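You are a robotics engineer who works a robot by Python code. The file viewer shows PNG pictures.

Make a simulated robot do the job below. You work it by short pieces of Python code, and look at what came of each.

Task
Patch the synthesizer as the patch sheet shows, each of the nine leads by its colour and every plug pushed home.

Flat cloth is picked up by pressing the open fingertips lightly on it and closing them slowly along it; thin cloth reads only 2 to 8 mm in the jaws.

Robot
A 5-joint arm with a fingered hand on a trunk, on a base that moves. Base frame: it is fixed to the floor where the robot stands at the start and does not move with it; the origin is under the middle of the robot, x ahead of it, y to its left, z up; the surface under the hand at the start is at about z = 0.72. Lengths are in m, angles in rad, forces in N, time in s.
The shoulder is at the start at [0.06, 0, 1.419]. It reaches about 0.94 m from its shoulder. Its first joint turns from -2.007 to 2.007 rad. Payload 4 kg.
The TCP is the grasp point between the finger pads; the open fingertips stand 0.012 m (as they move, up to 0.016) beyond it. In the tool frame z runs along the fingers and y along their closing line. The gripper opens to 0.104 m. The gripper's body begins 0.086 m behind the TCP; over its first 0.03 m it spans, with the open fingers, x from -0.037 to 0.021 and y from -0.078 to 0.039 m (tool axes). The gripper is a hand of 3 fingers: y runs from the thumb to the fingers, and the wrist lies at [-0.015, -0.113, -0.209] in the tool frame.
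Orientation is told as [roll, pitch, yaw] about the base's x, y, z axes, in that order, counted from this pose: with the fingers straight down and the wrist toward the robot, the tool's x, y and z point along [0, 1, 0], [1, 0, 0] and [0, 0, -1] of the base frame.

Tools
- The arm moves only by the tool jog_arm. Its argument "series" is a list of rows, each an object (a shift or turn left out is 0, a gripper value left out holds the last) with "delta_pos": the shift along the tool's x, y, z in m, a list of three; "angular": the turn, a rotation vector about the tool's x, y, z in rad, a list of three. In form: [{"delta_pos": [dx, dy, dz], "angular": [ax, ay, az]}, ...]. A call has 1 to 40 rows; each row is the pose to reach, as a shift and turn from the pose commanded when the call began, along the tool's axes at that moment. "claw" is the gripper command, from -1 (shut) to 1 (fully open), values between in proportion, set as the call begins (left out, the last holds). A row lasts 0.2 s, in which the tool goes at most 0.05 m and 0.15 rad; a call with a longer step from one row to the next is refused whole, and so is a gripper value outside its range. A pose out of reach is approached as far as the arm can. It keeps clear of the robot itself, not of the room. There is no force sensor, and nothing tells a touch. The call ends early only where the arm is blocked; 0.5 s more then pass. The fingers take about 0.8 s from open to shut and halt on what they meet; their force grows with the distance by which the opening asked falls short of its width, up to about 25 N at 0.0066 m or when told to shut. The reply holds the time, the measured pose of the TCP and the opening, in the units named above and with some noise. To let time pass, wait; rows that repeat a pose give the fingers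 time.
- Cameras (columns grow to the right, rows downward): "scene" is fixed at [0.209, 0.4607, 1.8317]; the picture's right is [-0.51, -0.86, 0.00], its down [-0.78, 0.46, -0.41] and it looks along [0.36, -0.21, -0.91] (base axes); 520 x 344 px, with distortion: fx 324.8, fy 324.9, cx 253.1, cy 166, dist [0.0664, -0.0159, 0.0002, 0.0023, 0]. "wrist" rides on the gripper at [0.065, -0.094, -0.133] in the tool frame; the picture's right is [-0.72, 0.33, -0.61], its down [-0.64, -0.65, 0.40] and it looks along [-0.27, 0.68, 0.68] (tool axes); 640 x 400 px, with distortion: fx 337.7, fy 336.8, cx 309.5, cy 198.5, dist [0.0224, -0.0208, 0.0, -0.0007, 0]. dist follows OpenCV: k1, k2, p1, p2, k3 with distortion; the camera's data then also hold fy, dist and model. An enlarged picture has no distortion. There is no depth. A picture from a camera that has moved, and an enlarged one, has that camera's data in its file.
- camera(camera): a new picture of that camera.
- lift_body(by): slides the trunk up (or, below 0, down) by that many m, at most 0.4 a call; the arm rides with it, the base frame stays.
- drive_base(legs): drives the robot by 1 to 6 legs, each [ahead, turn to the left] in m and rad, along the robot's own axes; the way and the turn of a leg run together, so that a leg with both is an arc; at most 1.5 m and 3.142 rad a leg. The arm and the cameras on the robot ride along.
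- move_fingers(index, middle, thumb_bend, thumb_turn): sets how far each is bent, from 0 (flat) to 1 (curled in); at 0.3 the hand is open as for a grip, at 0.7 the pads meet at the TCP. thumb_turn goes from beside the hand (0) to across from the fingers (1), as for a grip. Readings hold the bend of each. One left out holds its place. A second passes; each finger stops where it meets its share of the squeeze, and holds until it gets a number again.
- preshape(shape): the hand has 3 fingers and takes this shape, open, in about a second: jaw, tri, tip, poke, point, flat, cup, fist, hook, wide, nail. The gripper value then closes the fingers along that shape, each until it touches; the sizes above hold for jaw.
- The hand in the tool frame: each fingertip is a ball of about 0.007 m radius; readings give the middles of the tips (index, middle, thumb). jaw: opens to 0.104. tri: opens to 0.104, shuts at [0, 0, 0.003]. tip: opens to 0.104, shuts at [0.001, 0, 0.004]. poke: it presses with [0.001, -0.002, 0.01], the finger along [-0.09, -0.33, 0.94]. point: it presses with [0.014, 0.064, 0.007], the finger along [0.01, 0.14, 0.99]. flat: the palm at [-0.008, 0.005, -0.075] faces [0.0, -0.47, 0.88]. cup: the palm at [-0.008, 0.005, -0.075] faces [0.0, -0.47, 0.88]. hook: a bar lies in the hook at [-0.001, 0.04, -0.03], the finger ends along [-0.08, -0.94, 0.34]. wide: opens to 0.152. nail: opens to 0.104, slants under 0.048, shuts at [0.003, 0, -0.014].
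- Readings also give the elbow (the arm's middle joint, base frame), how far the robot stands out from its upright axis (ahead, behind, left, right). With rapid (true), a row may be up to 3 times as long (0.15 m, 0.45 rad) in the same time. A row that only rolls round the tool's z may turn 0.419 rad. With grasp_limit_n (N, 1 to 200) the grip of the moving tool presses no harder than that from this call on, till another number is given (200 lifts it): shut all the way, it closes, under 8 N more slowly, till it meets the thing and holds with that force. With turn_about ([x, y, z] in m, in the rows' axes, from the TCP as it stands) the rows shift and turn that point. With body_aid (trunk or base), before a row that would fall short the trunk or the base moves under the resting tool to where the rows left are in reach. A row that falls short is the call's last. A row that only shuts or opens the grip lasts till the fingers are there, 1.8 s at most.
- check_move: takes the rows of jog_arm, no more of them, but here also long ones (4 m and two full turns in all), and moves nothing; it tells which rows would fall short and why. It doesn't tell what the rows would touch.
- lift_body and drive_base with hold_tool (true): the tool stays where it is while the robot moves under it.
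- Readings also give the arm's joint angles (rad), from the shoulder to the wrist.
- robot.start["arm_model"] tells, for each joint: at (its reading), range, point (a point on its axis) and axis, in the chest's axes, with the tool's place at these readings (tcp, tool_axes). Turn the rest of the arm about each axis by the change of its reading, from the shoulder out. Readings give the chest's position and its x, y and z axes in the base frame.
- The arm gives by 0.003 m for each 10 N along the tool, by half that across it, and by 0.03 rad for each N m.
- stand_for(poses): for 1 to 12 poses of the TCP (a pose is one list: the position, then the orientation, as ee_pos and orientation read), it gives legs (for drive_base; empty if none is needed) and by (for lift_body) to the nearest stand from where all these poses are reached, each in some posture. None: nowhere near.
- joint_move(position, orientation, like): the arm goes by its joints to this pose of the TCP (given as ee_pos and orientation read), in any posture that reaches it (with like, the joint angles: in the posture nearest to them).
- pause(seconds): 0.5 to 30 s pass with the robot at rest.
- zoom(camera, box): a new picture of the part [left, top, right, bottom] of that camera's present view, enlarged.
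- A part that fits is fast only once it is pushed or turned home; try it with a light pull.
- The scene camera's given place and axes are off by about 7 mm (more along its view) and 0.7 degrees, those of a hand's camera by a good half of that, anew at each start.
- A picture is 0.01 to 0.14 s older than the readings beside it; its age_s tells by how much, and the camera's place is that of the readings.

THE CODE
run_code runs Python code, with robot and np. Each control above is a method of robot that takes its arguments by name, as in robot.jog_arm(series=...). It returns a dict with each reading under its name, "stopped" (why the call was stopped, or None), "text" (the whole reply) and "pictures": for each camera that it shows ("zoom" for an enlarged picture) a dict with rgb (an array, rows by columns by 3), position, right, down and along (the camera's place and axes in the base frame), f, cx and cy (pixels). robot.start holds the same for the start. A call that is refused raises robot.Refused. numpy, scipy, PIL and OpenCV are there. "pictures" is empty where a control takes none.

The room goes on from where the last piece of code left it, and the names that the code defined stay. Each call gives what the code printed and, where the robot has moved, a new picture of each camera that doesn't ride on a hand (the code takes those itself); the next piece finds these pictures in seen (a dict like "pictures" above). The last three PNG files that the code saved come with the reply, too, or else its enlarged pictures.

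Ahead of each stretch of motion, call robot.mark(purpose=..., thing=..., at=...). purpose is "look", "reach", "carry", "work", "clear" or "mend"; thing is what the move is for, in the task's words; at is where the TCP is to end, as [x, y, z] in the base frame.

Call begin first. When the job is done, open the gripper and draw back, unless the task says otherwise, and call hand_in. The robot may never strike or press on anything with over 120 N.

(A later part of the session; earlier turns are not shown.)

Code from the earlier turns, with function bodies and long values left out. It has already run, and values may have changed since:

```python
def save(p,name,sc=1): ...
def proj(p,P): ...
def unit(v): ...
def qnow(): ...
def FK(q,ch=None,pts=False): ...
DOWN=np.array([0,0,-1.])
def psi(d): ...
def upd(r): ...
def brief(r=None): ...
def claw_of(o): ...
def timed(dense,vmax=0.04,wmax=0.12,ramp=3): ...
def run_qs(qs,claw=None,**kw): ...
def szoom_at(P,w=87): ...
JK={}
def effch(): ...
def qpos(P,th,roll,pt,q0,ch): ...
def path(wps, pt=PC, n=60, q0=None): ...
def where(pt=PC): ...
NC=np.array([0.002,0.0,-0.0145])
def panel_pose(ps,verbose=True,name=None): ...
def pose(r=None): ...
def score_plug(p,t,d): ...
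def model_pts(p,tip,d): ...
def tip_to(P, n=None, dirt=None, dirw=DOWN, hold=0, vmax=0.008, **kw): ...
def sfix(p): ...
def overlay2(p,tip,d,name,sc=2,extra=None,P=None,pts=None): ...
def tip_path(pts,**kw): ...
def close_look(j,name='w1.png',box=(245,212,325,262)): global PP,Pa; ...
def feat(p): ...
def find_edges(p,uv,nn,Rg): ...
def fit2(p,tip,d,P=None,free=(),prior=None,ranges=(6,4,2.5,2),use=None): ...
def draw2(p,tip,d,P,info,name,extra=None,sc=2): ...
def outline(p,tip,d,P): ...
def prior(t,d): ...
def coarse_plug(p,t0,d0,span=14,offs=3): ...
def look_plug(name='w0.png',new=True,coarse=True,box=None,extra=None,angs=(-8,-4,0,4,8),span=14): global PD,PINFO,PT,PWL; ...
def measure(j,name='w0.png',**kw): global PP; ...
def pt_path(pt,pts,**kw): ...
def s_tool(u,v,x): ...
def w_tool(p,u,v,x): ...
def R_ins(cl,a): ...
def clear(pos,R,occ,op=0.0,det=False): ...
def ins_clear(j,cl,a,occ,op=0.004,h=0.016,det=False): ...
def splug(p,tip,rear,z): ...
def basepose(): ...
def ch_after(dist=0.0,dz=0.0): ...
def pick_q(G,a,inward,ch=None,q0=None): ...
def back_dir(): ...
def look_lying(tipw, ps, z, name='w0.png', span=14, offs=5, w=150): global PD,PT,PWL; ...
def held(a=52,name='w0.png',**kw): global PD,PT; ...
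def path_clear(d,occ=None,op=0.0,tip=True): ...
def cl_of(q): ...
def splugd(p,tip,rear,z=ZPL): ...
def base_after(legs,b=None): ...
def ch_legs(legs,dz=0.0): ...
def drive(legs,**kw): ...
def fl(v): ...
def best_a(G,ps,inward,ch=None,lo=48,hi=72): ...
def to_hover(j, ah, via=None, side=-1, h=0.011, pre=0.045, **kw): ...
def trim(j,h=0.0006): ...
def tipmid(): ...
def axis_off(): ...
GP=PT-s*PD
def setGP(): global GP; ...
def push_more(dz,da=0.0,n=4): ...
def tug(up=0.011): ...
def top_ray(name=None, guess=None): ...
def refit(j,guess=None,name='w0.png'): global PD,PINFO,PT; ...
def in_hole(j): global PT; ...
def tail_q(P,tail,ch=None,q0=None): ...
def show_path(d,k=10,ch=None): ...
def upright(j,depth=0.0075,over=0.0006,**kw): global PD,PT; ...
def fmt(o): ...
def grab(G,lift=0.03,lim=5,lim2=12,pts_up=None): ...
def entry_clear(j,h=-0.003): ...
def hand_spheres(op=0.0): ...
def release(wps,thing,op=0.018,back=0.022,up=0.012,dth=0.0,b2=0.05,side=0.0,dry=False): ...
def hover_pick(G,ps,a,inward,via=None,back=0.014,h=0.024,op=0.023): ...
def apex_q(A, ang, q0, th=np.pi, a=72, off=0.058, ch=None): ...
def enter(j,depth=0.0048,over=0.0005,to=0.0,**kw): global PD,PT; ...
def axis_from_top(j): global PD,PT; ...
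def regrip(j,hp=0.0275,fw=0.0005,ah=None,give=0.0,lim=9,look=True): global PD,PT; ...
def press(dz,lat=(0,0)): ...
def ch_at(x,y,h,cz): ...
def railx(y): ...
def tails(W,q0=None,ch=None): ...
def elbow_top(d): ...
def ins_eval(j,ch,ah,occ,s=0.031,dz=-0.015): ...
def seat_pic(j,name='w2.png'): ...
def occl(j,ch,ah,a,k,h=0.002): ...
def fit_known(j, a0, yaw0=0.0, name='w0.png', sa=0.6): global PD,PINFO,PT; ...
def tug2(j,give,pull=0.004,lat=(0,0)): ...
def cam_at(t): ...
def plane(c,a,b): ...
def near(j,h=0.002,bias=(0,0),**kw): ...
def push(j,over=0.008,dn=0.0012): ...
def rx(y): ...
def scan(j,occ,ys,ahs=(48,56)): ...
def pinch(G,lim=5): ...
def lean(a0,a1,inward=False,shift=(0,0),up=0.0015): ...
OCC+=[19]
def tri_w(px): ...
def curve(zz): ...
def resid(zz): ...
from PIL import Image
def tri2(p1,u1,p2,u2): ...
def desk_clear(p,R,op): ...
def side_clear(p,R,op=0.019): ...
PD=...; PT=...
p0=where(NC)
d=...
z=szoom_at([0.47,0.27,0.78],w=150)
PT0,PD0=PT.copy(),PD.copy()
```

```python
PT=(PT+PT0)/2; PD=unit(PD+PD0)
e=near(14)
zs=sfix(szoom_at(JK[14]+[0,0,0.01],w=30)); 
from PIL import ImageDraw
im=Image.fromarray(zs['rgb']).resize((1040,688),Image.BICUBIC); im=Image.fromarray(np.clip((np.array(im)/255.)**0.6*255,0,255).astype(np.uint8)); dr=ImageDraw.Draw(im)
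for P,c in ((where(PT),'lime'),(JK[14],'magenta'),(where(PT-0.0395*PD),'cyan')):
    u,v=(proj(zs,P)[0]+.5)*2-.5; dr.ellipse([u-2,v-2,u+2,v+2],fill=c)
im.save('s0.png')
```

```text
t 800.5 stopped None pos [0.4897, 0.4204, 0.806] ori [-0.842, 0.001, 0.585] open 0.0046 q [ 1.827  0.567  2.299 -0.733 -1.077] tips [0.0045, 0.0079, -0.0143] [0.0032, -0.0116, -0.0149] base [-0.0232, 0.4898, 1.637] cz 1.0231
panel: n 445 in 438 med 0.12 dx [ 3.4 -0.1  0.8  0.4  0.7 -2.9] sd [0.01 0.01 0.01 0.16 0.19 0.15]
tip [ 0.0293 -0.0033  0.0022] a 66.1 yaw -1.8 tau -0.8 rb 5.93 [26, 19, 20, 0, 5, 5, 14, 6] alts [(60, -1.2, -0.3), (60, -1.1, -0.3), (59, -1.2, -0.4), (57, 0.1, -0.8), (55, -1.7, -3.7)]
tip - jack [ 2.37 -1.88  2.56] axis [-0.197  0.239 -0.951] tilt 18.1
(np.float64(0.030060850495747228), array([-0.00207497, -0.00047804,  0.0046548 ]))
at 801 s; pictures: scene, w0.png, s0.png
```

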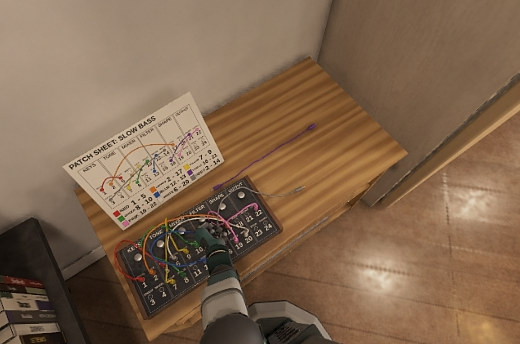

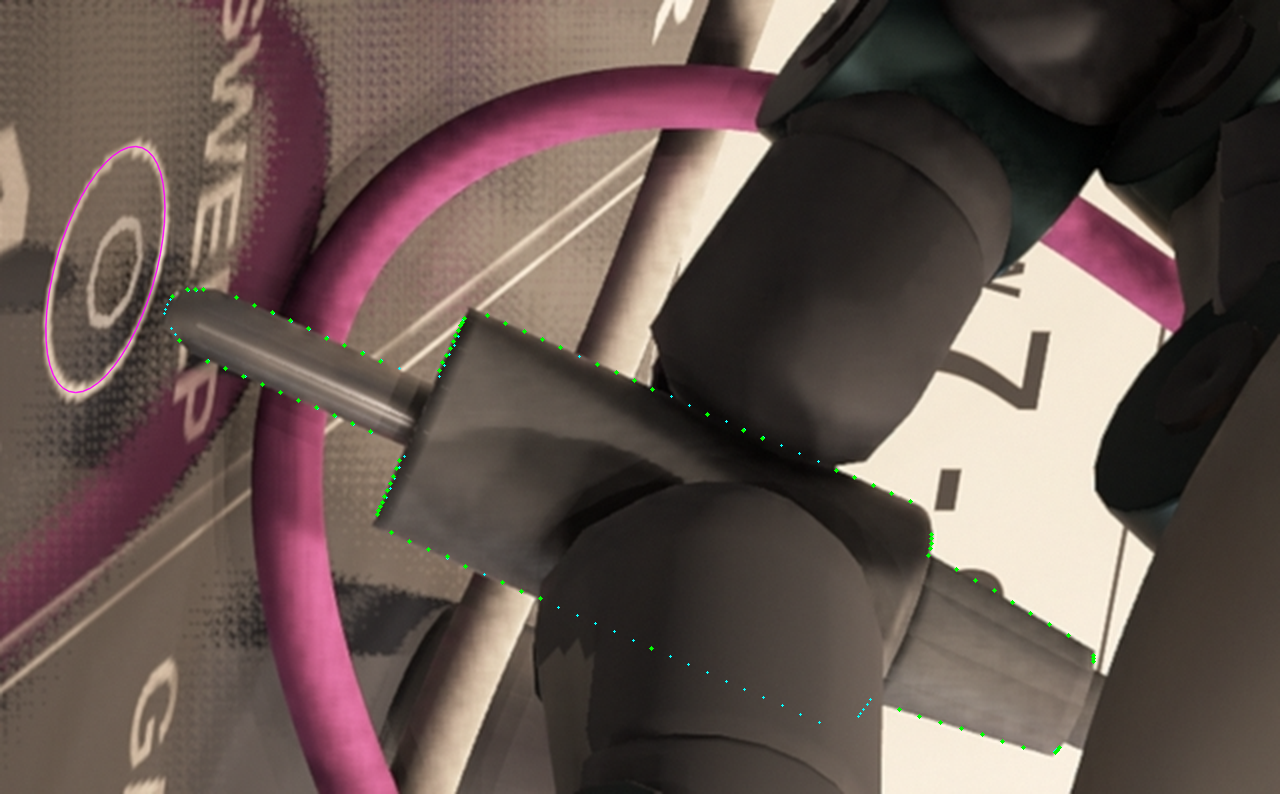

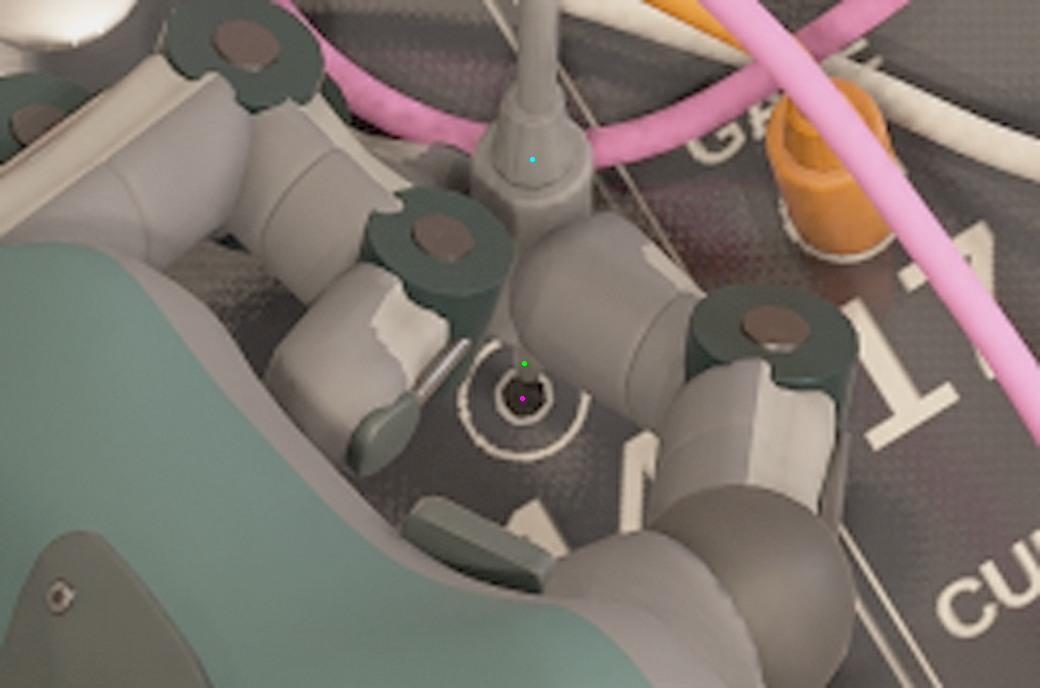

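```python
robot.mark(purpose='work',thing='grey plug into jack 14',at=fl(JK[14]+[0.01,-0.005,0.008]))
tip_path([JK[14]+[0,0,0.0016],JK[14]+[0,0,0.0007]])
e=enter(14,depth=0.0052)
```

```text
t 801.4 stopped None pos [0.4856, 0.4229, 0.8032] ori [-0.841, 0.0, 0.59] open 0.0039 q [ 1.824  0.571  2.307 -0.745 -1.075] tips [0.0036, 0.0081, -0.0128] [0.0018, -0.0114, -0.0152] base [-0.0232, 0.4898, 1.637] cz 1.0231
t 802.7 stopped None pos [0.4833, 0.433, 0.803] ori [-0.836, -0.003, 0.6] open 0.004 q [ 1.81   0.571  2.323 -0.759 -1.07 ] tips [0.0036, 0.0081, -0.0128] [0.003, -0.0121, -0.0139] base [-0.0232, 0.4898, 1.637] cz 1.0231
panel: n 418 in 415 med 0.14 dx [ 1.8 -0.3  0.4 -1.4  1.3 -0.9] sd [0.02 0.01 0.01 0.17 0.19 0.18]
tip [ 0.0245 -0.006   0.0087] a 52.6 yaw -6.1 tau -9.7 rb 5.89 [18, 16, 20, 0, 8, 1, 14, 3] alts [(54, -10.0, 0.1), (54, -10.0, -0.0), (47, -15.3, 3.7), (40, -17.4, 4.1), (39, -17.5, 4.1)]
tip - jack [-1.63  0.64 -2.56] axis [-0.13   0.009 -0.991] tilt 7.5
pinch-jack [ 2.3  1.3 27.5] (np.float64(0.03044110427872968), array([-0.00286695, -0.00079075,  0.00360935]))
at 803 s; pictures: scene, w0.png
```

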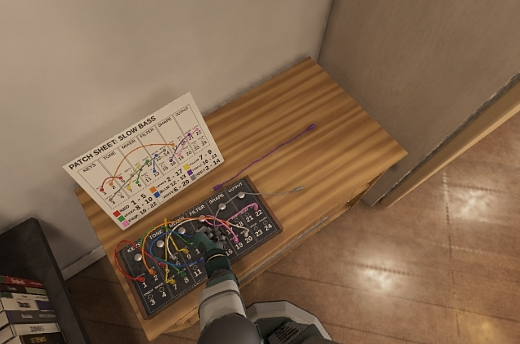

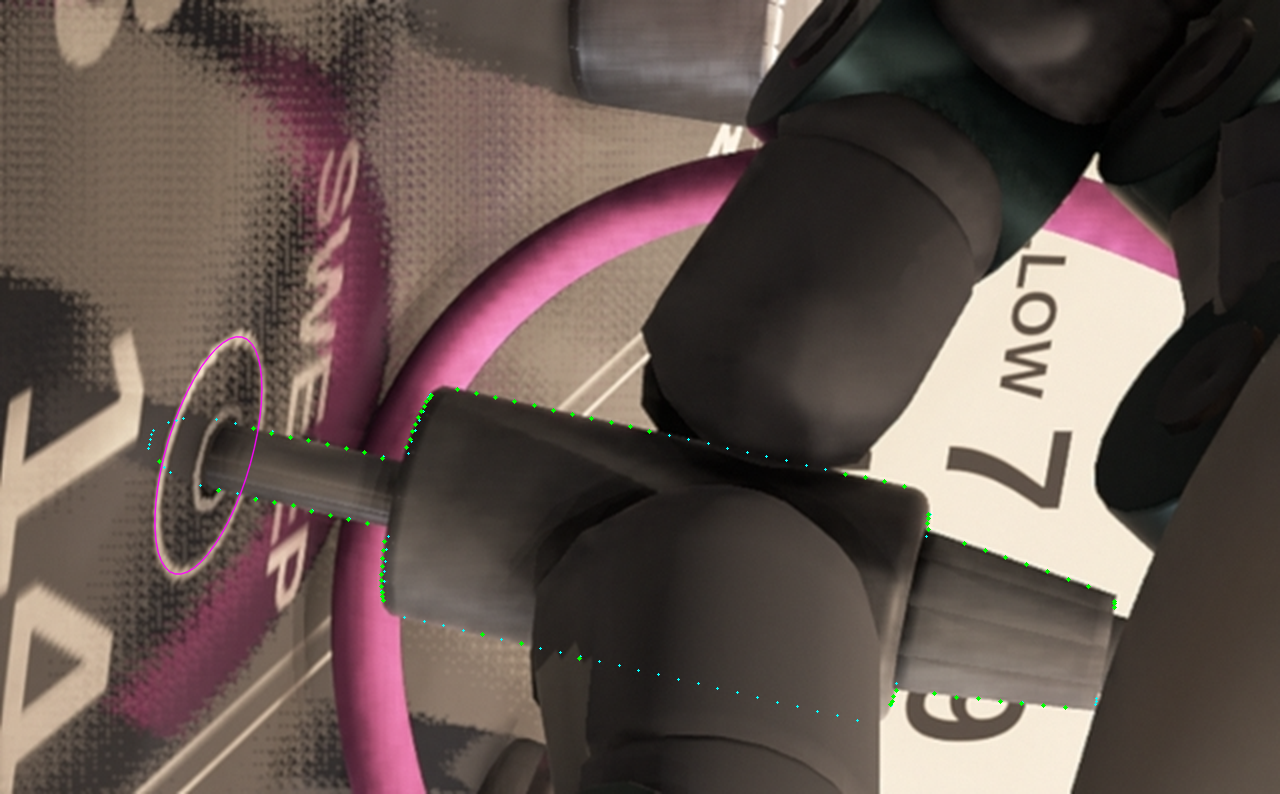

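```python
in_hole(14); s=setGP(); g0=where(GP); end=JK[14]+[-0.0006,-0.0002,s-0.0065]; print(np.round((end-g0)*1e3,1))
pt_path(GP,[g0+(end-g0)*np.array([0.7,0.7,0.2]),g0+(end-g0)*np.array([1,1,0.6]),end])
R=pose()[1]; PD=R.T@DOWN; PT=GP+s*PD
e=measure(14,angs=(-8,-4,0,4,8),span=14); print('pinch-jack',np.round((where(GP)-JK[14])*1e3,1),axis_off())
```

```text
fit off by [-1.6  0.6] (np.float64(0.0302320538381259), array([-0.00363964,  0.00011772,  0.0047778 ]))
[-4.5  0.1 -3.7]
t 804.5 stopped None pos [0.4778, 0.4319, 0.7973] ori [-0.837, -0.002, 0.596] open 0.0002 q [ 1.813  0.576  2.335 -0.778 -1.072] tips [0.0048, 0.0033, -0.0146] [0.0032, -0.0078, -0.0154] base [-0.0232, 0.4898, 1.637] cz 1.0231
panel: n 360 in 357 med 0.14 dx [ 3.1 -0.1  1.2 -0.4  0.6 -1.5] sd [0.02 0.01 0.01 0.18 0.21 0.22]
tip [ 0.0196 -0.0002  0.0089] a 59.7 yaw -0.2 tau -5.0 rb 5.93 [17, 16, 20, 0, 8, 1, 6, 0] alts [(49, -5.1, 0.0), (45, -4.6, -2.8), (37, -10.5, 3.2), (33, -13.7, 3.2), (30, -23.8, 4.1)]
tip - jack [-0.25  0.16 -2.89] axis [-0.117  0.168 -0.979] tilt 11.8
pinch-jack [-1.4 -1.1 23.6] (np.float64(0.025481657773345382), array([-0.00641952,  0.0020938 ,  0.01101977]))
at 805 s; pictures: scene, w0.png
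```

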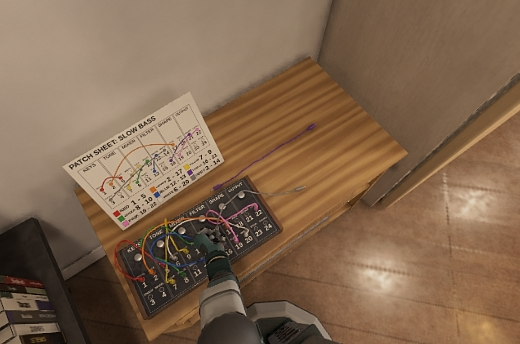

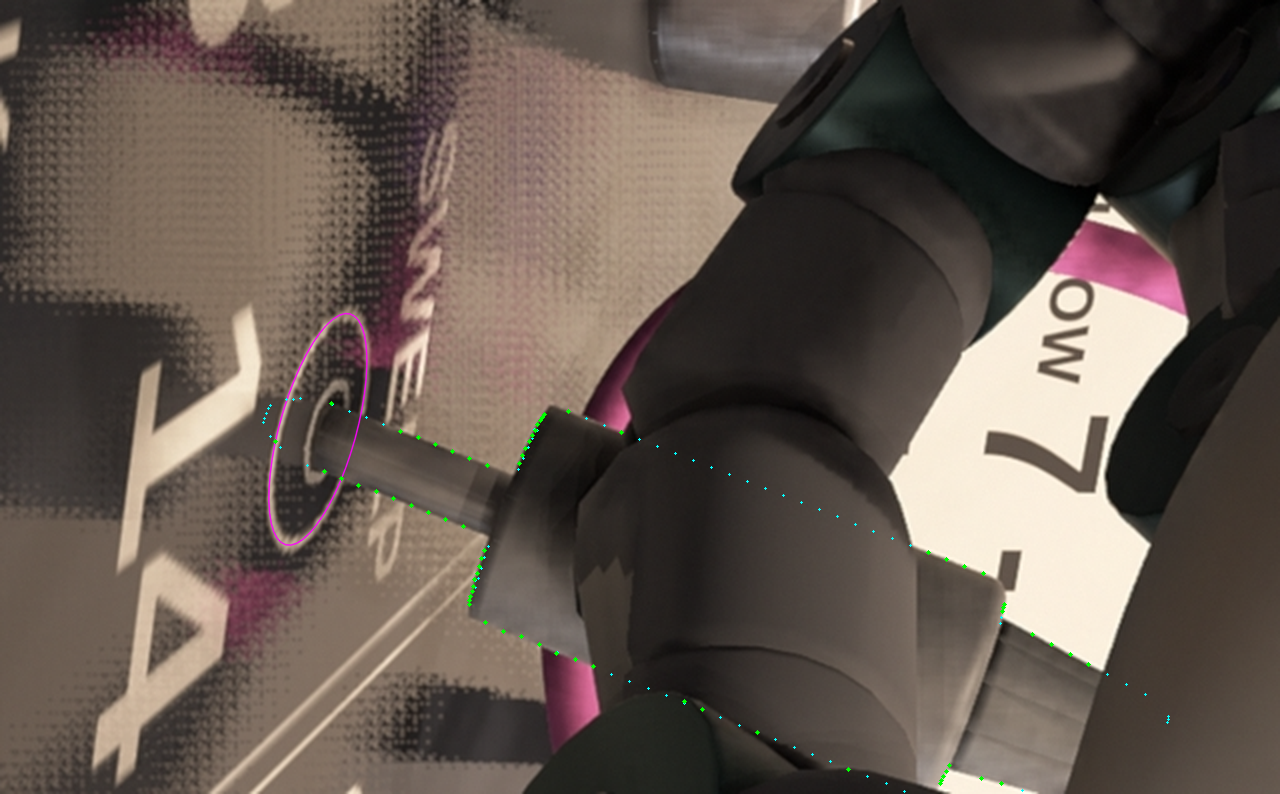

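```python
PT0,PD0=PT.copy(),PD.copy(); pos,R=pose(); print(pos+R@(PT-0.0395*PD))
axis_from_top(14); print(pos+R@(PT-0.0395*PD), where(PT)-JK[14])
z=szoom_at(JK[14]+[0.02,-0.03,0.03],w=70); save(z,'s1.png',2)
```

```text
[0.47948669 0.42967473 0.81756909]
top shift mm [-0.17 -0.05] score 4.5
axis [-0.103  0.166 -0.981] tilt 11.3 (np.float64(0.02503426664734774), array([-0.0064669 ,  0.00195007,  0.01081339]))
[0.47914678 0.42964813 0.81820831] [-3.45396066e-05  5.57658268e-05 -2.32893167e-03]
at 805 s; pictures: s0.png, s1.png
```

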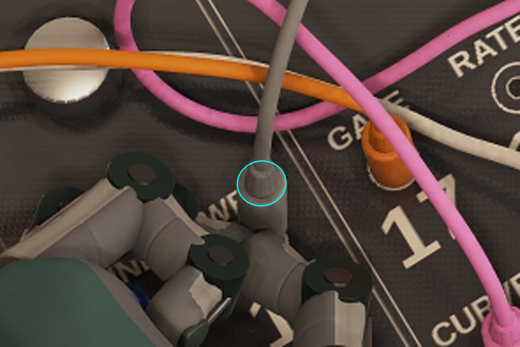

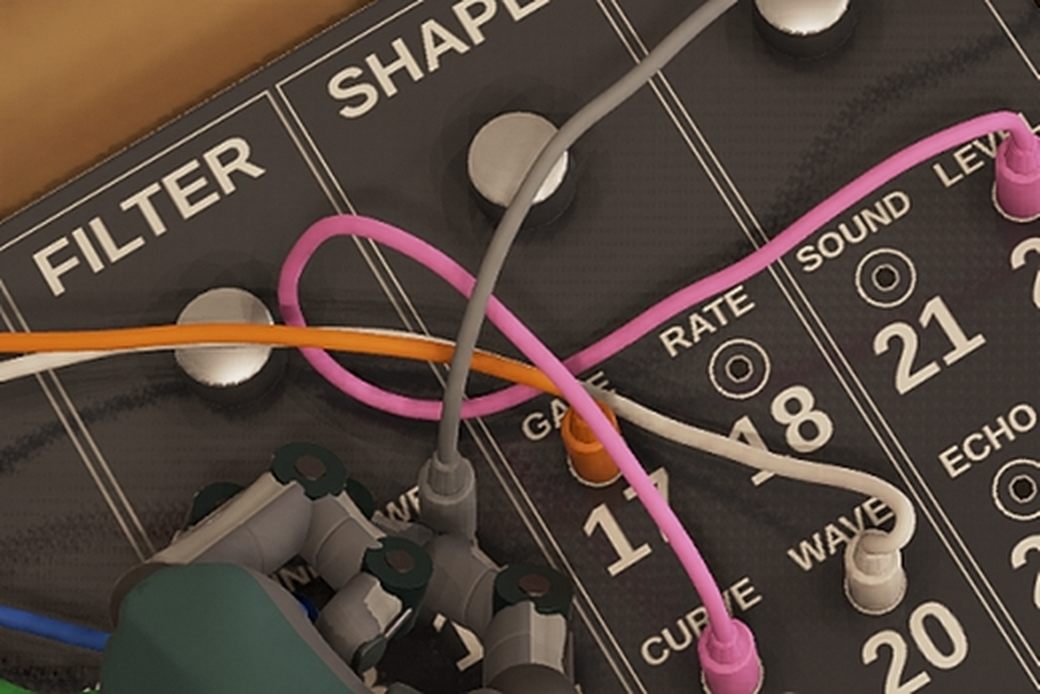

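```python
robot.mark(purpose='mend',thing='grey plug: grip it again in jack 14',at=fl(JK[14]+[0.012,-0.012,0.02]))
PT=(PT+PT0)/2; PD=unit(PD+PD0)
pos,R=pose(); tw,dw=pos+R@PT,R@PD; f=-back_dir(); q0=qnow(); ch=effch()
tgt=tw-dw*((JK[14][2]+0.0275-tw[2])/-dw[2])+f*0.0014
PCc=np.array([0.003,-0.002,-0.0138]); p0=where(PCc); print('shift',np.round((tgt-p0)*1e3,1))
upd(robot.jog_arm(series=[{'delta_pos':[0,0,0]}],claw=claw_of(0.019),grasp_limit_n=8)); brief()
pt_path(PCc,[p0+(tgt-p0)*s for s in (0.3,0.7,1.0)])
q1,_=qpos(tgt,q0[1:4].sum(),q0[4],PCc,q0,ch); p1,R1=FK(q1,ch); PT=R1.T@(tw-p1); PD=R1.T@dw
e=measure(14,angs=(-4,0,4),span=12); print(axis_off())
z=szoom_at(JK[14]+[0,0,0.03],w=40); save(z,'s1.png',2)
```

```text
shift [  9.  -10.1   2.9]
t 806.5 stopped None pos [0.478, 0.432, 0.797] ori [-0.837, -0.001, 0.598] open 0.0235 q [ 1.812  0.578  2.335 -0.78  -1.073] tips [0.0024, 0.0209, -0.0141] [0.0025, -0.0173, -0.0151] base [-0.0232, 0.4898, 1.637] cz 1.0231
t 807.6 stopped None pos [0.4885, 0.4204, 0.8042] ori [-0.84, 0.002, 0.585] open 0.0195 q [ 1.827  0.572  2.3   -0.74  -1.077] tips [0.003, 0.0176, -0.014] [0.0029, -0.0169, -0.0148] base [-0.0232, 0.4898, 1.637] cz 1.0231
panel: n 444 in 437 med 0.12 dx [ 2.6 -0.8 -0.1 -1.8  1.9 -0.9] sd [0.01 0.01 0.01 0.16 0.18 0.15]
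tip [ 0.0334 -0.0039  0.0012] a 59.0 yaw 0.4 tau -9.7 rb 5.88 [33, 16, 20, 0, 7, 5, 14, 6] alts [(72, -9.8, -0.0), (72, -10.1, -0.1), (57, -14.7, 3.5)]
tip - jack [-1.75  0.68 -2.33] axis [-0.1    0.162 -0.982] tilt 11.0
(np.float64(0.034133198491659106), array([ 0.00119885, -0.00448601, -0.00193169]))
at 808 s; pictures: scene, w0.png, s1.png
```

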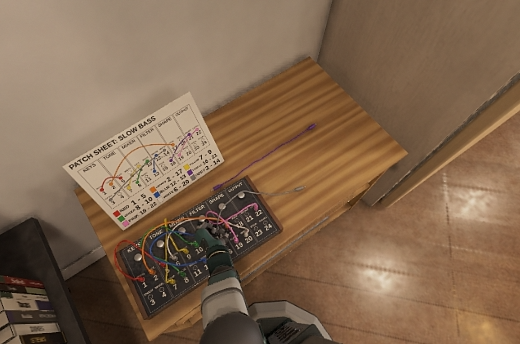

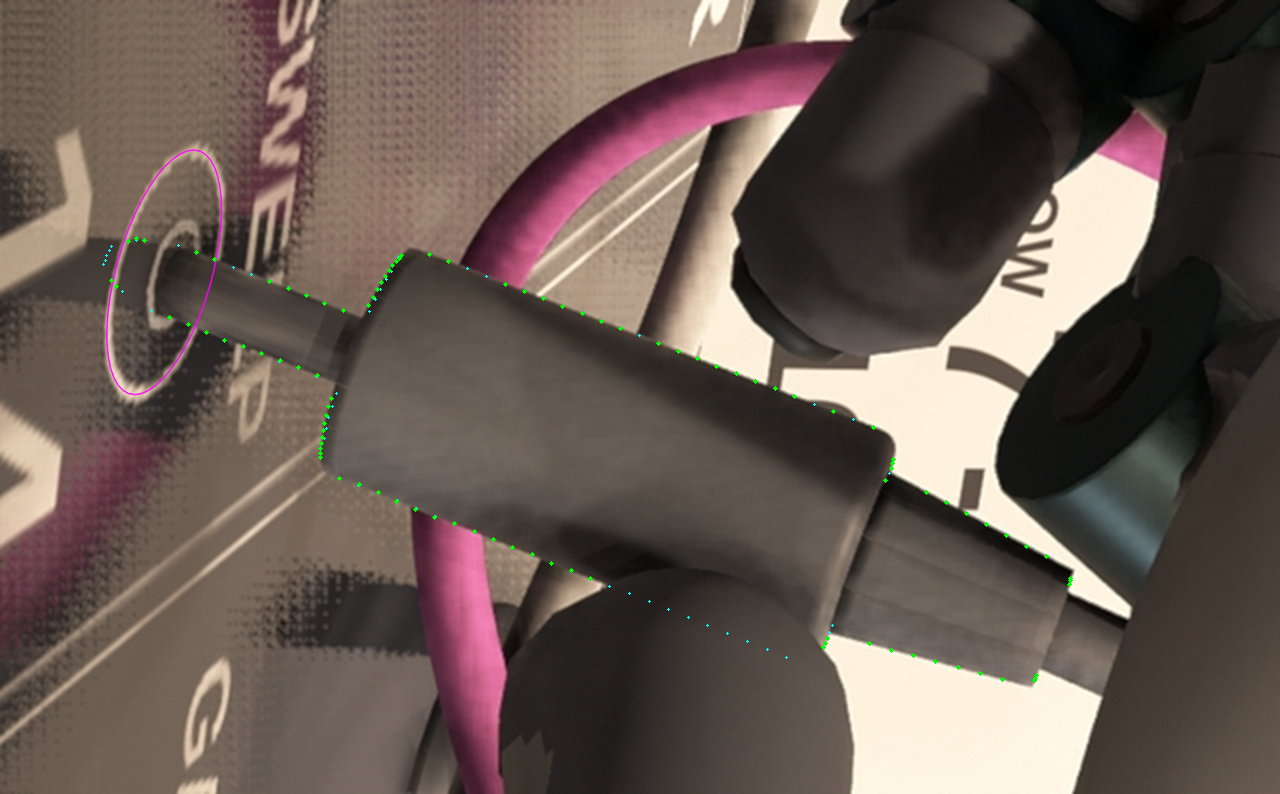

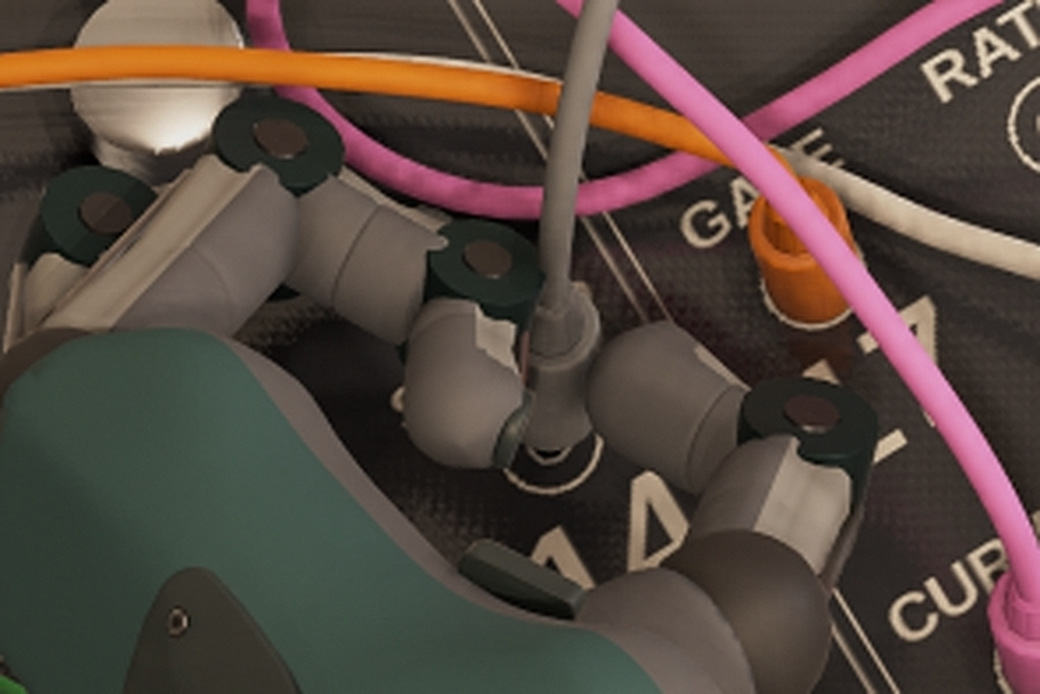

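```python
in_hole(14)
pos,R=pose(); tw,dw=pos+R@PT,R@PD; q0=qnow(); ch=effch()
n=unit(R[:,2]-dw*(R[:,2]@dw)); tgt=tw-0.0315*dw+n*0.0012; p0=where(PCc); print('shift',np.round((tgt-p0)*1e3,1))
pt_path(PCc,[tgt])
upd(robot.jog_arm(series=[{'delta_pos':[0,0,0]}],claw=-1,grasp_limit_n=9)); brief()
q1,_=qpos(tgt,q0[1:4].sum(),q0[4],PCc,q0,ch); p1,R1=FK(q1,ch); PT=R1.T@(tw-p1); PD=R1.T@dw
e=measure(14,angs=(-4,0,4),span=12); print(axis_off()); in_hole(14)
```

```text
fit off by [-1.7  0.6] (np.float64(0.03385983479248873), array([ 0.0004479 , -0.00339598, -0.00069584]))
shift [-1.1 -0.2 -2. ]
t 808.3 stopped None pos [0.4854, 0.421, 0.8018] ori [-0.84, 0.002, 0.585] open 0.0195 q [ 1.829  0.579  2.306 -0.749 -1.077] tips [0.003, 0.0176, -0.014] [0.0029, -0.0169, -0.0148] base [-0.0232, 0.4898, 1.637] cz 1.0231
t 810.0 stopped None pos [0.4858, 0.4205, 0.8022] ori [-0.839, 0.002, 0.583] open 0.006 q [ 1.829  0.578  2.304 -0.749 -1.077] tips [0.0044, 0.0082, -0.0136] [0.003, -0.0133, -0.0156] base [-0.0232, 0.4898, 1.637] cz 1.0231
panel: n 420 in 412 med 0.11 dx [ 2.  -0.8  0.4 -1.   0.6 -2.6] sd [0.02 0.01 0.01 0.16 0.19 0.17]
tip [ 0.0317 -0.002   0.    ] a 59.1 yaw 1.4 tau -9.4 rb 5.90 [31, 15, 20, 0, 9, 2, 14, 3] alts [(66, -9.4, 0.0), (66, -9.4, -0.0), (66, -9.4, -0.0)]
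tip - jack [-1.06  0.42 -2.27] axis [-0.085  0.172 -0.981] tilt 11.0
(np.float64(0.03151135951111108), array([ 0.00091662, -0.00018099, -0.00152348]))
fit off by [-1.   0.4] (np.float64(0.031358842468509), array([ 0.00045756,  0.0004865 , -0.00078832]))
at 810 s; pictures: scene, w0.png
```

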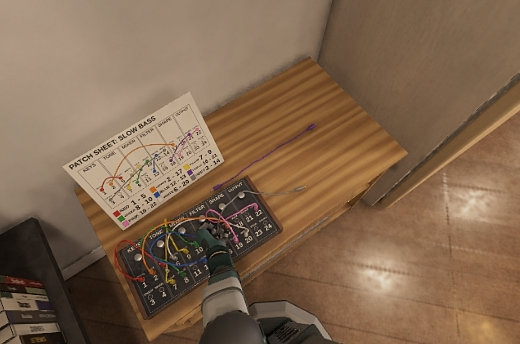

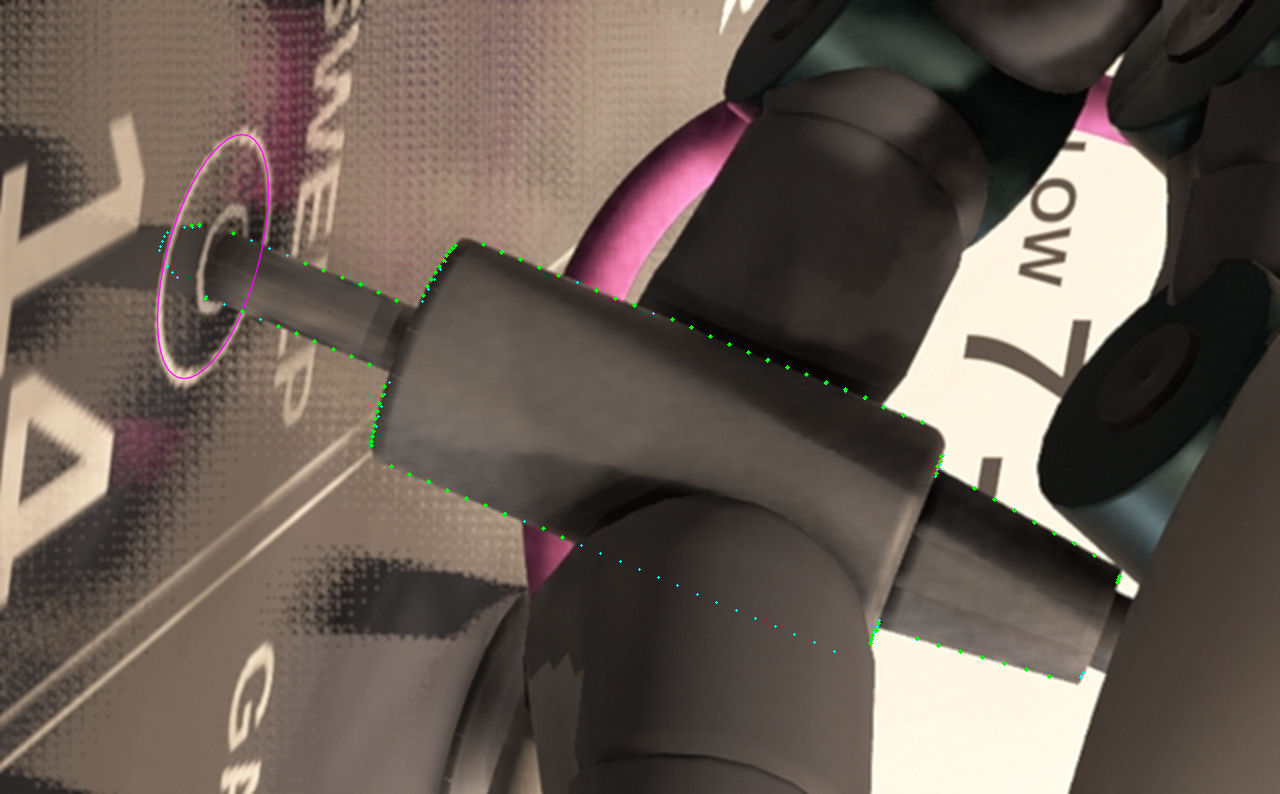

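```python
robot.mark(purpose='work',thing='grey plug into jack 14',at=fl(JK[14]+[0.008,-0.005,0.008]))
e=enter(14,depth=0.0055); entry_clear(14)
```

```text
t 811.1 stopped None pos [0.4835, 0.4257, 0.8004] ori [-0.84, 0.0, 0.591] open 0.0052 q [ 1.82   0.581  2.316 -0.763 -1.075] tips [0.0043, 0.0084, -0.0124] [0.0016, -0.0127, -0.0153] base [-0.0231, 0.4898, 1.637] cz 1.0231
panel: n 396 in 391 med 0.12 dx [ 2.5  0.7  1.2 -2.   2.1 -1. ] sd [0.02 0.01 0.01 0.17 0.19 0.18]
tip [ 0.0274 -0.0026  0.0041] a 50.4 yaw -0.4 tau -15.2 rb 5.89 [30, 15, 20, 0, 9, 1, 14, 3] alts [(62, -15.1, 0.1), (62, -15.2, 0.1), (62, -15.1, 0.2), (58, -18.9, 2.0), (45, -29.6, 4.1)]
tip - jack [-1.42  0.45 -4.01] axis [-0.028  0.029 -0.999] tilt 2.3
pinch-jack [-0.4 -0.  26.3] (np.float64(0.03029982272343315), array([ 0.00108459, -0.00025606, -0.00131435]))
at entry {13: 12.9, 17: 18.5, 'panel': 19.6}
seated {10: 11.4, 13: 7.6, 17: 19.4, 19: 19.6, 'panel': 5.6}
at 811 s; pictures: scene, w0.png
```

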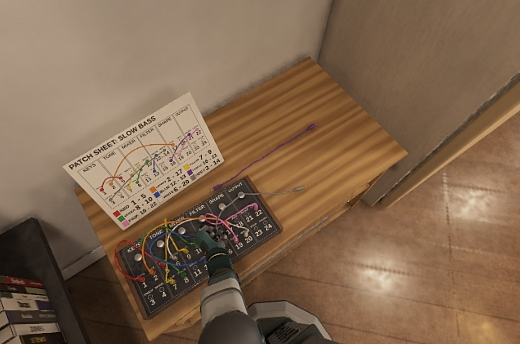

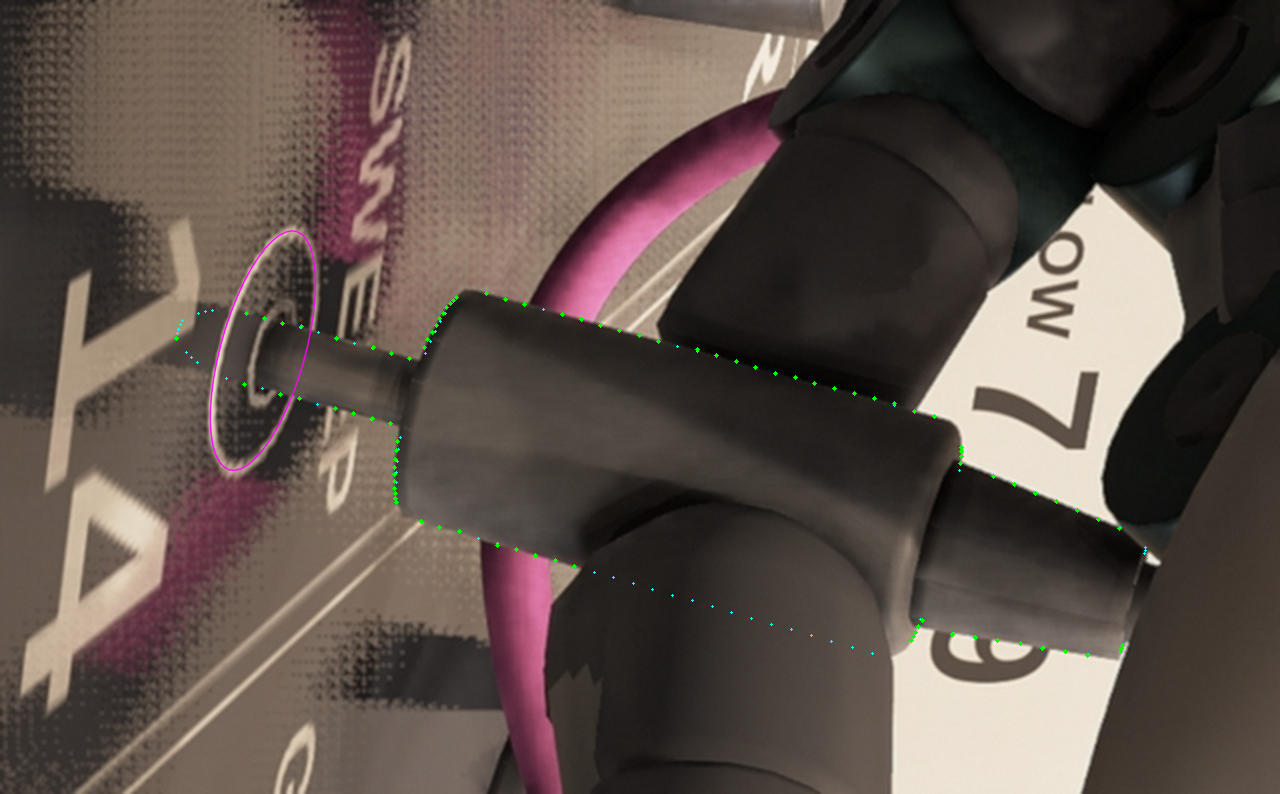

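```python
push(14,over=0.010)
print(fmt(clear(*pose(),OCC,0,True)))
```

```text
fit off by [-1.4  0.4] (np.float64(0.030249833704037568), array([ 0.00039777,  0.00065501, -0.0004737 ]))
t 812.9 stopped None pos [0.4824, 0.4267, 0.7867] ori [-0.839, -0.011, 0.59] open 0.0048 q [ 1.817  0.628  2.304 -0.805 -1.066] tips [0.0043, 0.0084, -0.0124] [-0.0006, -0.0116, -0.0159] base [-0.0231, 0.4897, 1.635] cz 1.0228
pinch height 12.5 give 6.3
{10: 9.7, 13: 5.7, 19: 18.9, 'panel': 4.5}
at 813 s; pictures: scene, w2.png
```

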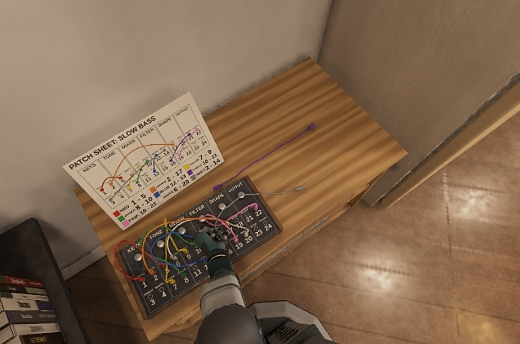

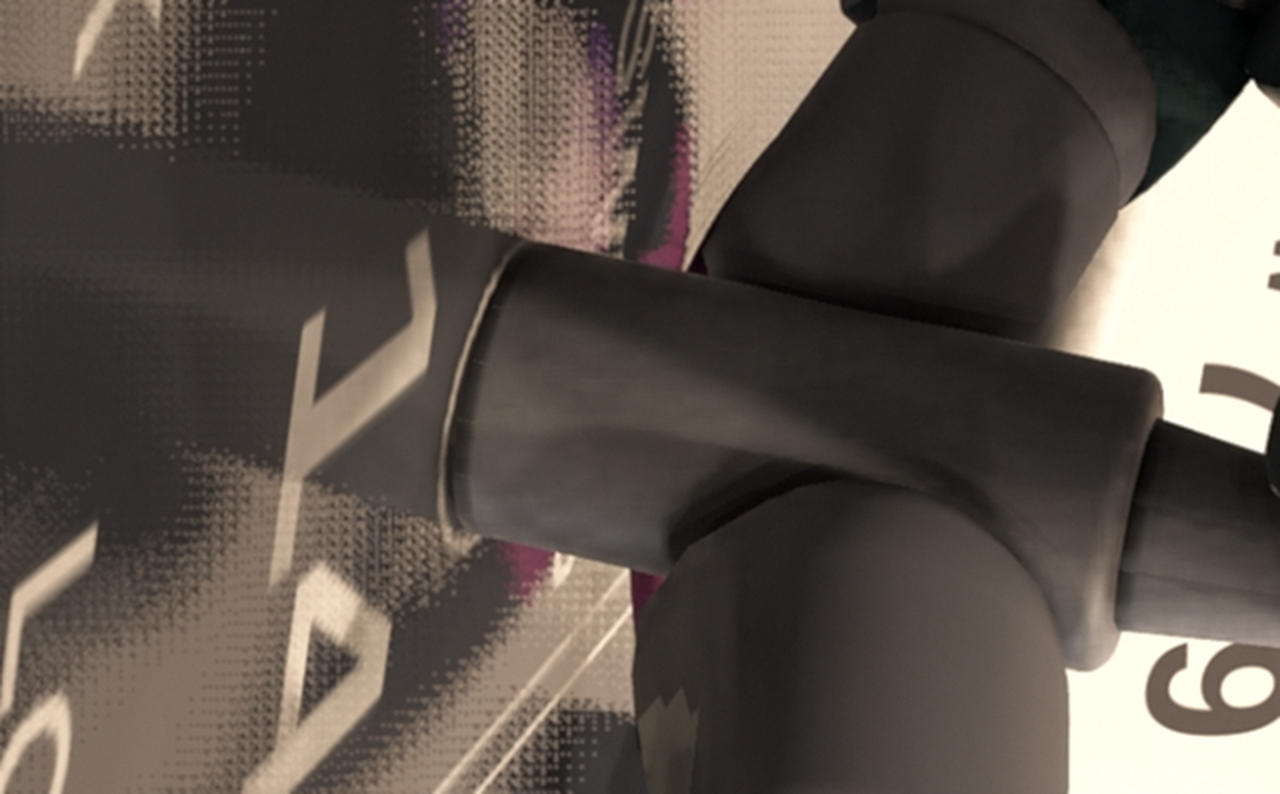

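```python
tug2(14,0.0063)
ZG=szoom_at([0.48,0.11,0.727],w=56); save(ZG,'s0.png',2)
```

```text
t 814.2 stopped None pos [0.4814, 0.4273, 0.7881] ori [-0.84, 0.001, 0.592] open 0.0037 q [ 1.82   0.613  2.311 -0.787 -1.075] tips [0.0018, 0.0094, -0.0124] [0.0018, -0.0126, -0.015] base [-0.0232, 0.4899, 1.637] cz 1.0225
rose 1.4 mm
at 814 s; pictures: scene, w2.png, s0.png
```

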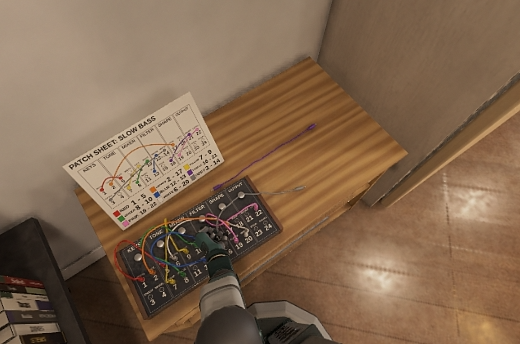

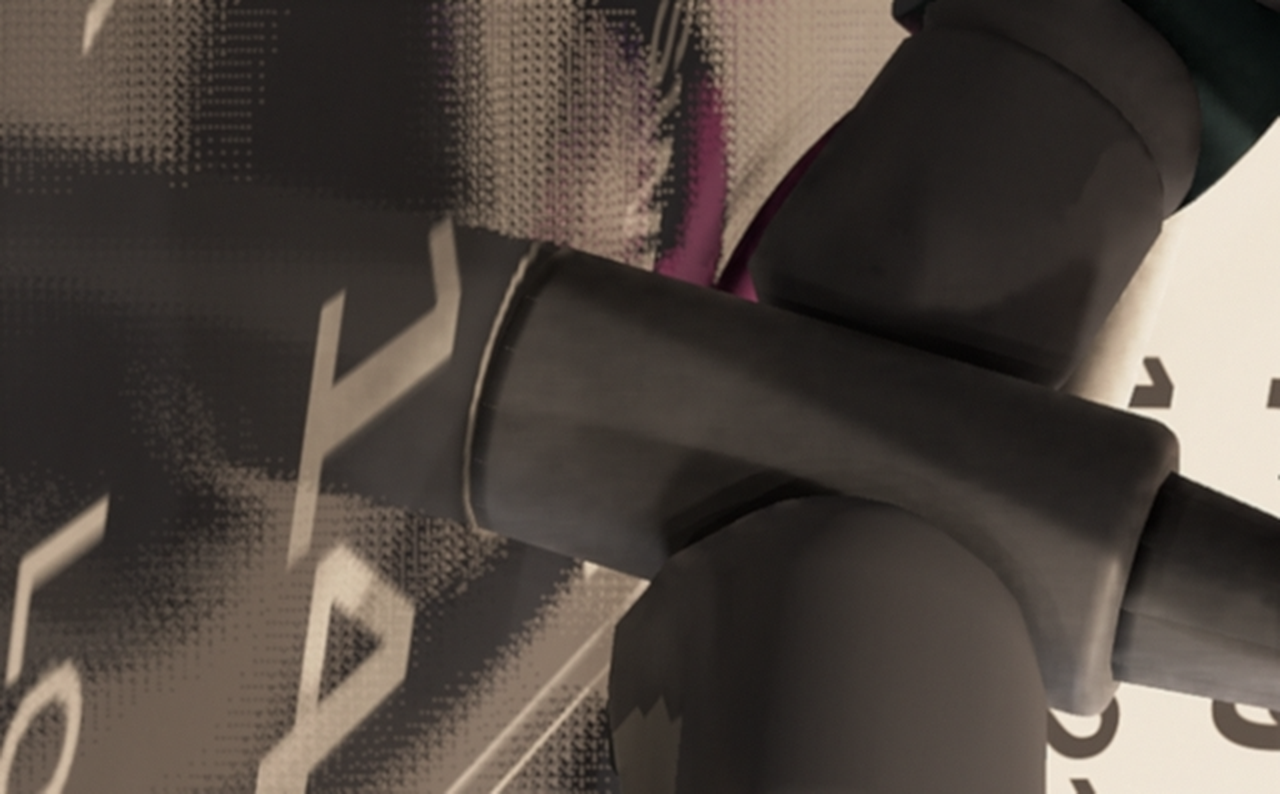

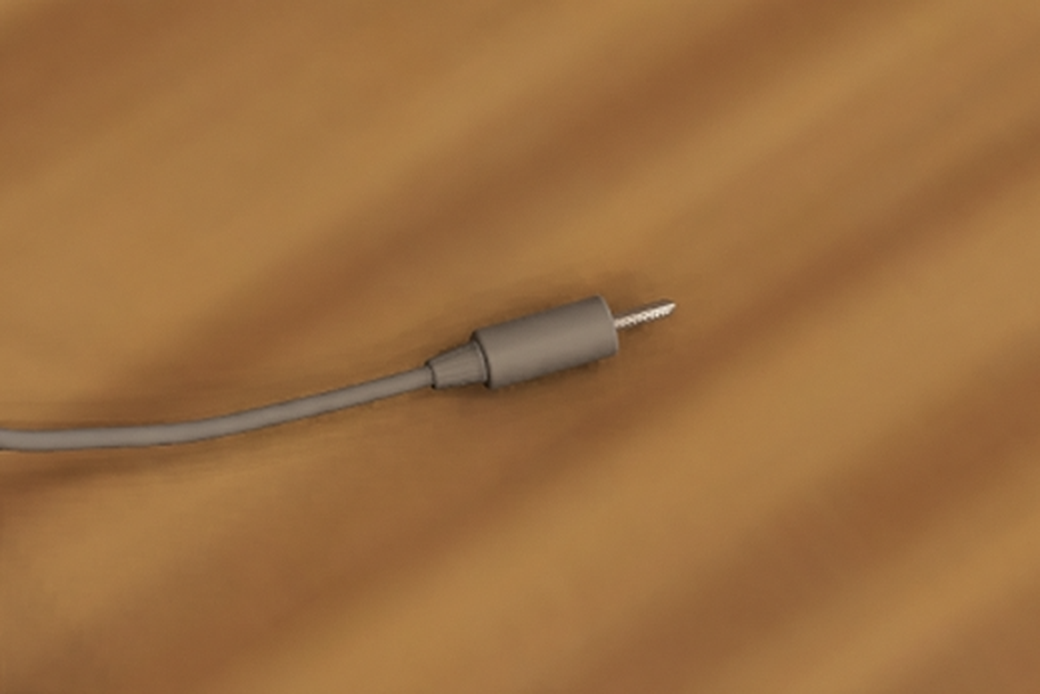

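```python
OCC+=[14]
T,ps=splugd(ZG,(676,304),(478,363)); G=T-0.0315*psi(ps); G[2]=0.727; print(G)
for by in (-0.1,-0.05,0.0,0.05,0.1):
    ch=ch_at(rx(by)+0.008,by,1.615,1.0225); s=''
    for a in (54,60,66):
        q,e,p_=pick_q(G,a,True,ch); p,R=FK(q,ch); s+=' | a%d e%.3f psi %.0f q2 %.2f q3 %.2f side %.0f'%(a,e,p_,q[2],q[3],side_clear(p,R)*1e3)
    print(by,s)
for by in (-0.05,0.0,0.1,0.2,0.3,0.45):
    ch=ch_at(rx(by)+0.008,by,1.615,1.0225)
    for ah in (54,64): print(by,ins_eval(3,ch,ah,OCC))
```

```text
tip [0.4713 0.0797 0.727 ] psi -103.7 len 0.0407
[0.47877267 0.1103099  0.727     ]
-0.1  | a54 e0.000 psi -107 q2 0.56 q3 1.95 side 53 | a60 e0.000 psi -102 q2 0.75 q3 1.81 side 62 | a66 e0.000 psi -97 q2 0.88 q3 1.71 side 69
-0.05  | a54 e0.000 psi -112 q2 0.71 q3 1.88 side 61 | a60 e0.000 psi -108 q2 0.85 q3 1.76 side 69 | a66 e0.000 psi -103 q2 0.97 q3 1.66 side 75
0.0  | a54 e0.000 psi -118 q2 0.77 q3 1.84 side 67 | a60 e0.000 psi -114 q2 0.90 q3 1.73 side 73 | a66 e0.000 psi -109 q2 1.01 q3 1.64 side 79
0.05  | a54 e0.000 psi -124 q2 0.78 q3 1.84 side 67 | a60 e0.000 psi -119 q2 0.91 q3 1.73 side 72 | a66 e0.000 psi -114 q2 1.01 q3 1.64 side 78
0.1  | a54 e0.000 psi -130 q2 0.73 q3 1.86 side 68 | a60 e0.000 psi -125 q2 0.87 q3 1.75 side 71 | a66 e0.000 psi -120 q2 0.98 q3 1.65 side 76
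-0.05 ah 54 q [ 0.56  1.14  1.15 -0.22 -1.15] e 0.000 cl 107.0 {7: 15.6, 'panel': 7.3} open {7: 14.0, 'panel': 7.3}
-0.05 ah 64 q [ 0.56  1.15  1.21 -0.44 -1.28] e 0.000 cl 110.3 {7: 12.8, 'panel': 7.4} open {7: 11.1, 'panel': 7.4}
0.0 ah 54 q [ 0.6   1.03  1.38 -0.35 -1.15] e 0.000 cl 105.0 {7: 17.1, 'panel': 7.3} open {7: 15.3, 'panel': 7.3}
0.0 ah 64 q [ 0.59  1.05  1.43 -0.56 -1.28] e 0.000 cl 108.3 {7: 14.4, 'panel': 7.4} open {7: 12.6, 'panel': 7.4}
0.1 ah 54 q [ 0.68  0.87  1.74 -0.54 -1.15] e 0.000 cl 100.3 {'panel': 7.3} open {7: 18.1, 'panel': 7.3}
0.1 ah 64 q [ 0.68  0.91  1.78 -0.76 -1.28] e 0.000 cl 103.6 {7: 17.9, 'panel': 7.4} open {7: 16.1, 'panel': 7.4}
0.2 ah 54 q [ 0.78  0.75  2.01 -0.71 -1.15] e 0.000 cl 94.3 {'panel': 7.3} open {'panel': 7.3}
0.2 ah 64 q [ 0.78  0.81  2.05 -0.92 -1.28] e 0.000 cl 97.6 {'panel': 7.4} open {'panel': 7.4}
0.3 ah 54 q [ 0.91  0.67  2.23 -0.85 -1.15] e 0.000 cl 86.8 {'panel': 7.3} open {'panel': 7.3}
0.3 ah 64 q [ 0.91  0.75  2.26 -1.07 -1.28] e 0.000 cl 90.2 {'panel': 7.4} open {'panel': 7.4}
0.45 ah 54 q [ 1.17  0.61  2.46 -1.01 -1.15] e 0.000 cl 72.2 {'panel': 7.3} open {'panel': 7.3}
0.45 ah 64 q [ 1.16  0.71  2.47 -1.25 -1.28] e 0.000 cl 75.6 {'panel': 7.4} open {'panel': 7.4}
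at 814 s; pictures: none, as the robot has not moved
```

```python
release([(np.array([0.435,0.45,0.92]),2.65,-1.1),(np.array([0.44,0.46,1.0]),np.pi,-1.3)],'grey lead',back=0.008,up=0.02,b2=0.024)
z=szoom_at([0.47,0.38,0.80],w=120); save(z,'s1.png',2)
ZG=szoom_at([0.48,0.11,0.727],w=56); save(ZG,'s0.png',2)
```

```text
least room {10: 9.9, 13: 7.8, 14: -0.2, 'panel': 6.9}
t 817.6 stopped None pos [0.4394, 0.4494, 0.9911] ori [-0.007, 0.644, 1.154] open 0.0189 q [ 1.778  0.365  1.597  1.176 -1.304] tips [0.0032, 0.0171, -0.014] [0.0023, -0.0174, -0.0157] base [-0.0232, 0.4898, 1.637] cz 1.0226
at 818 s; pictures: scene, s1.png, s0.png
```

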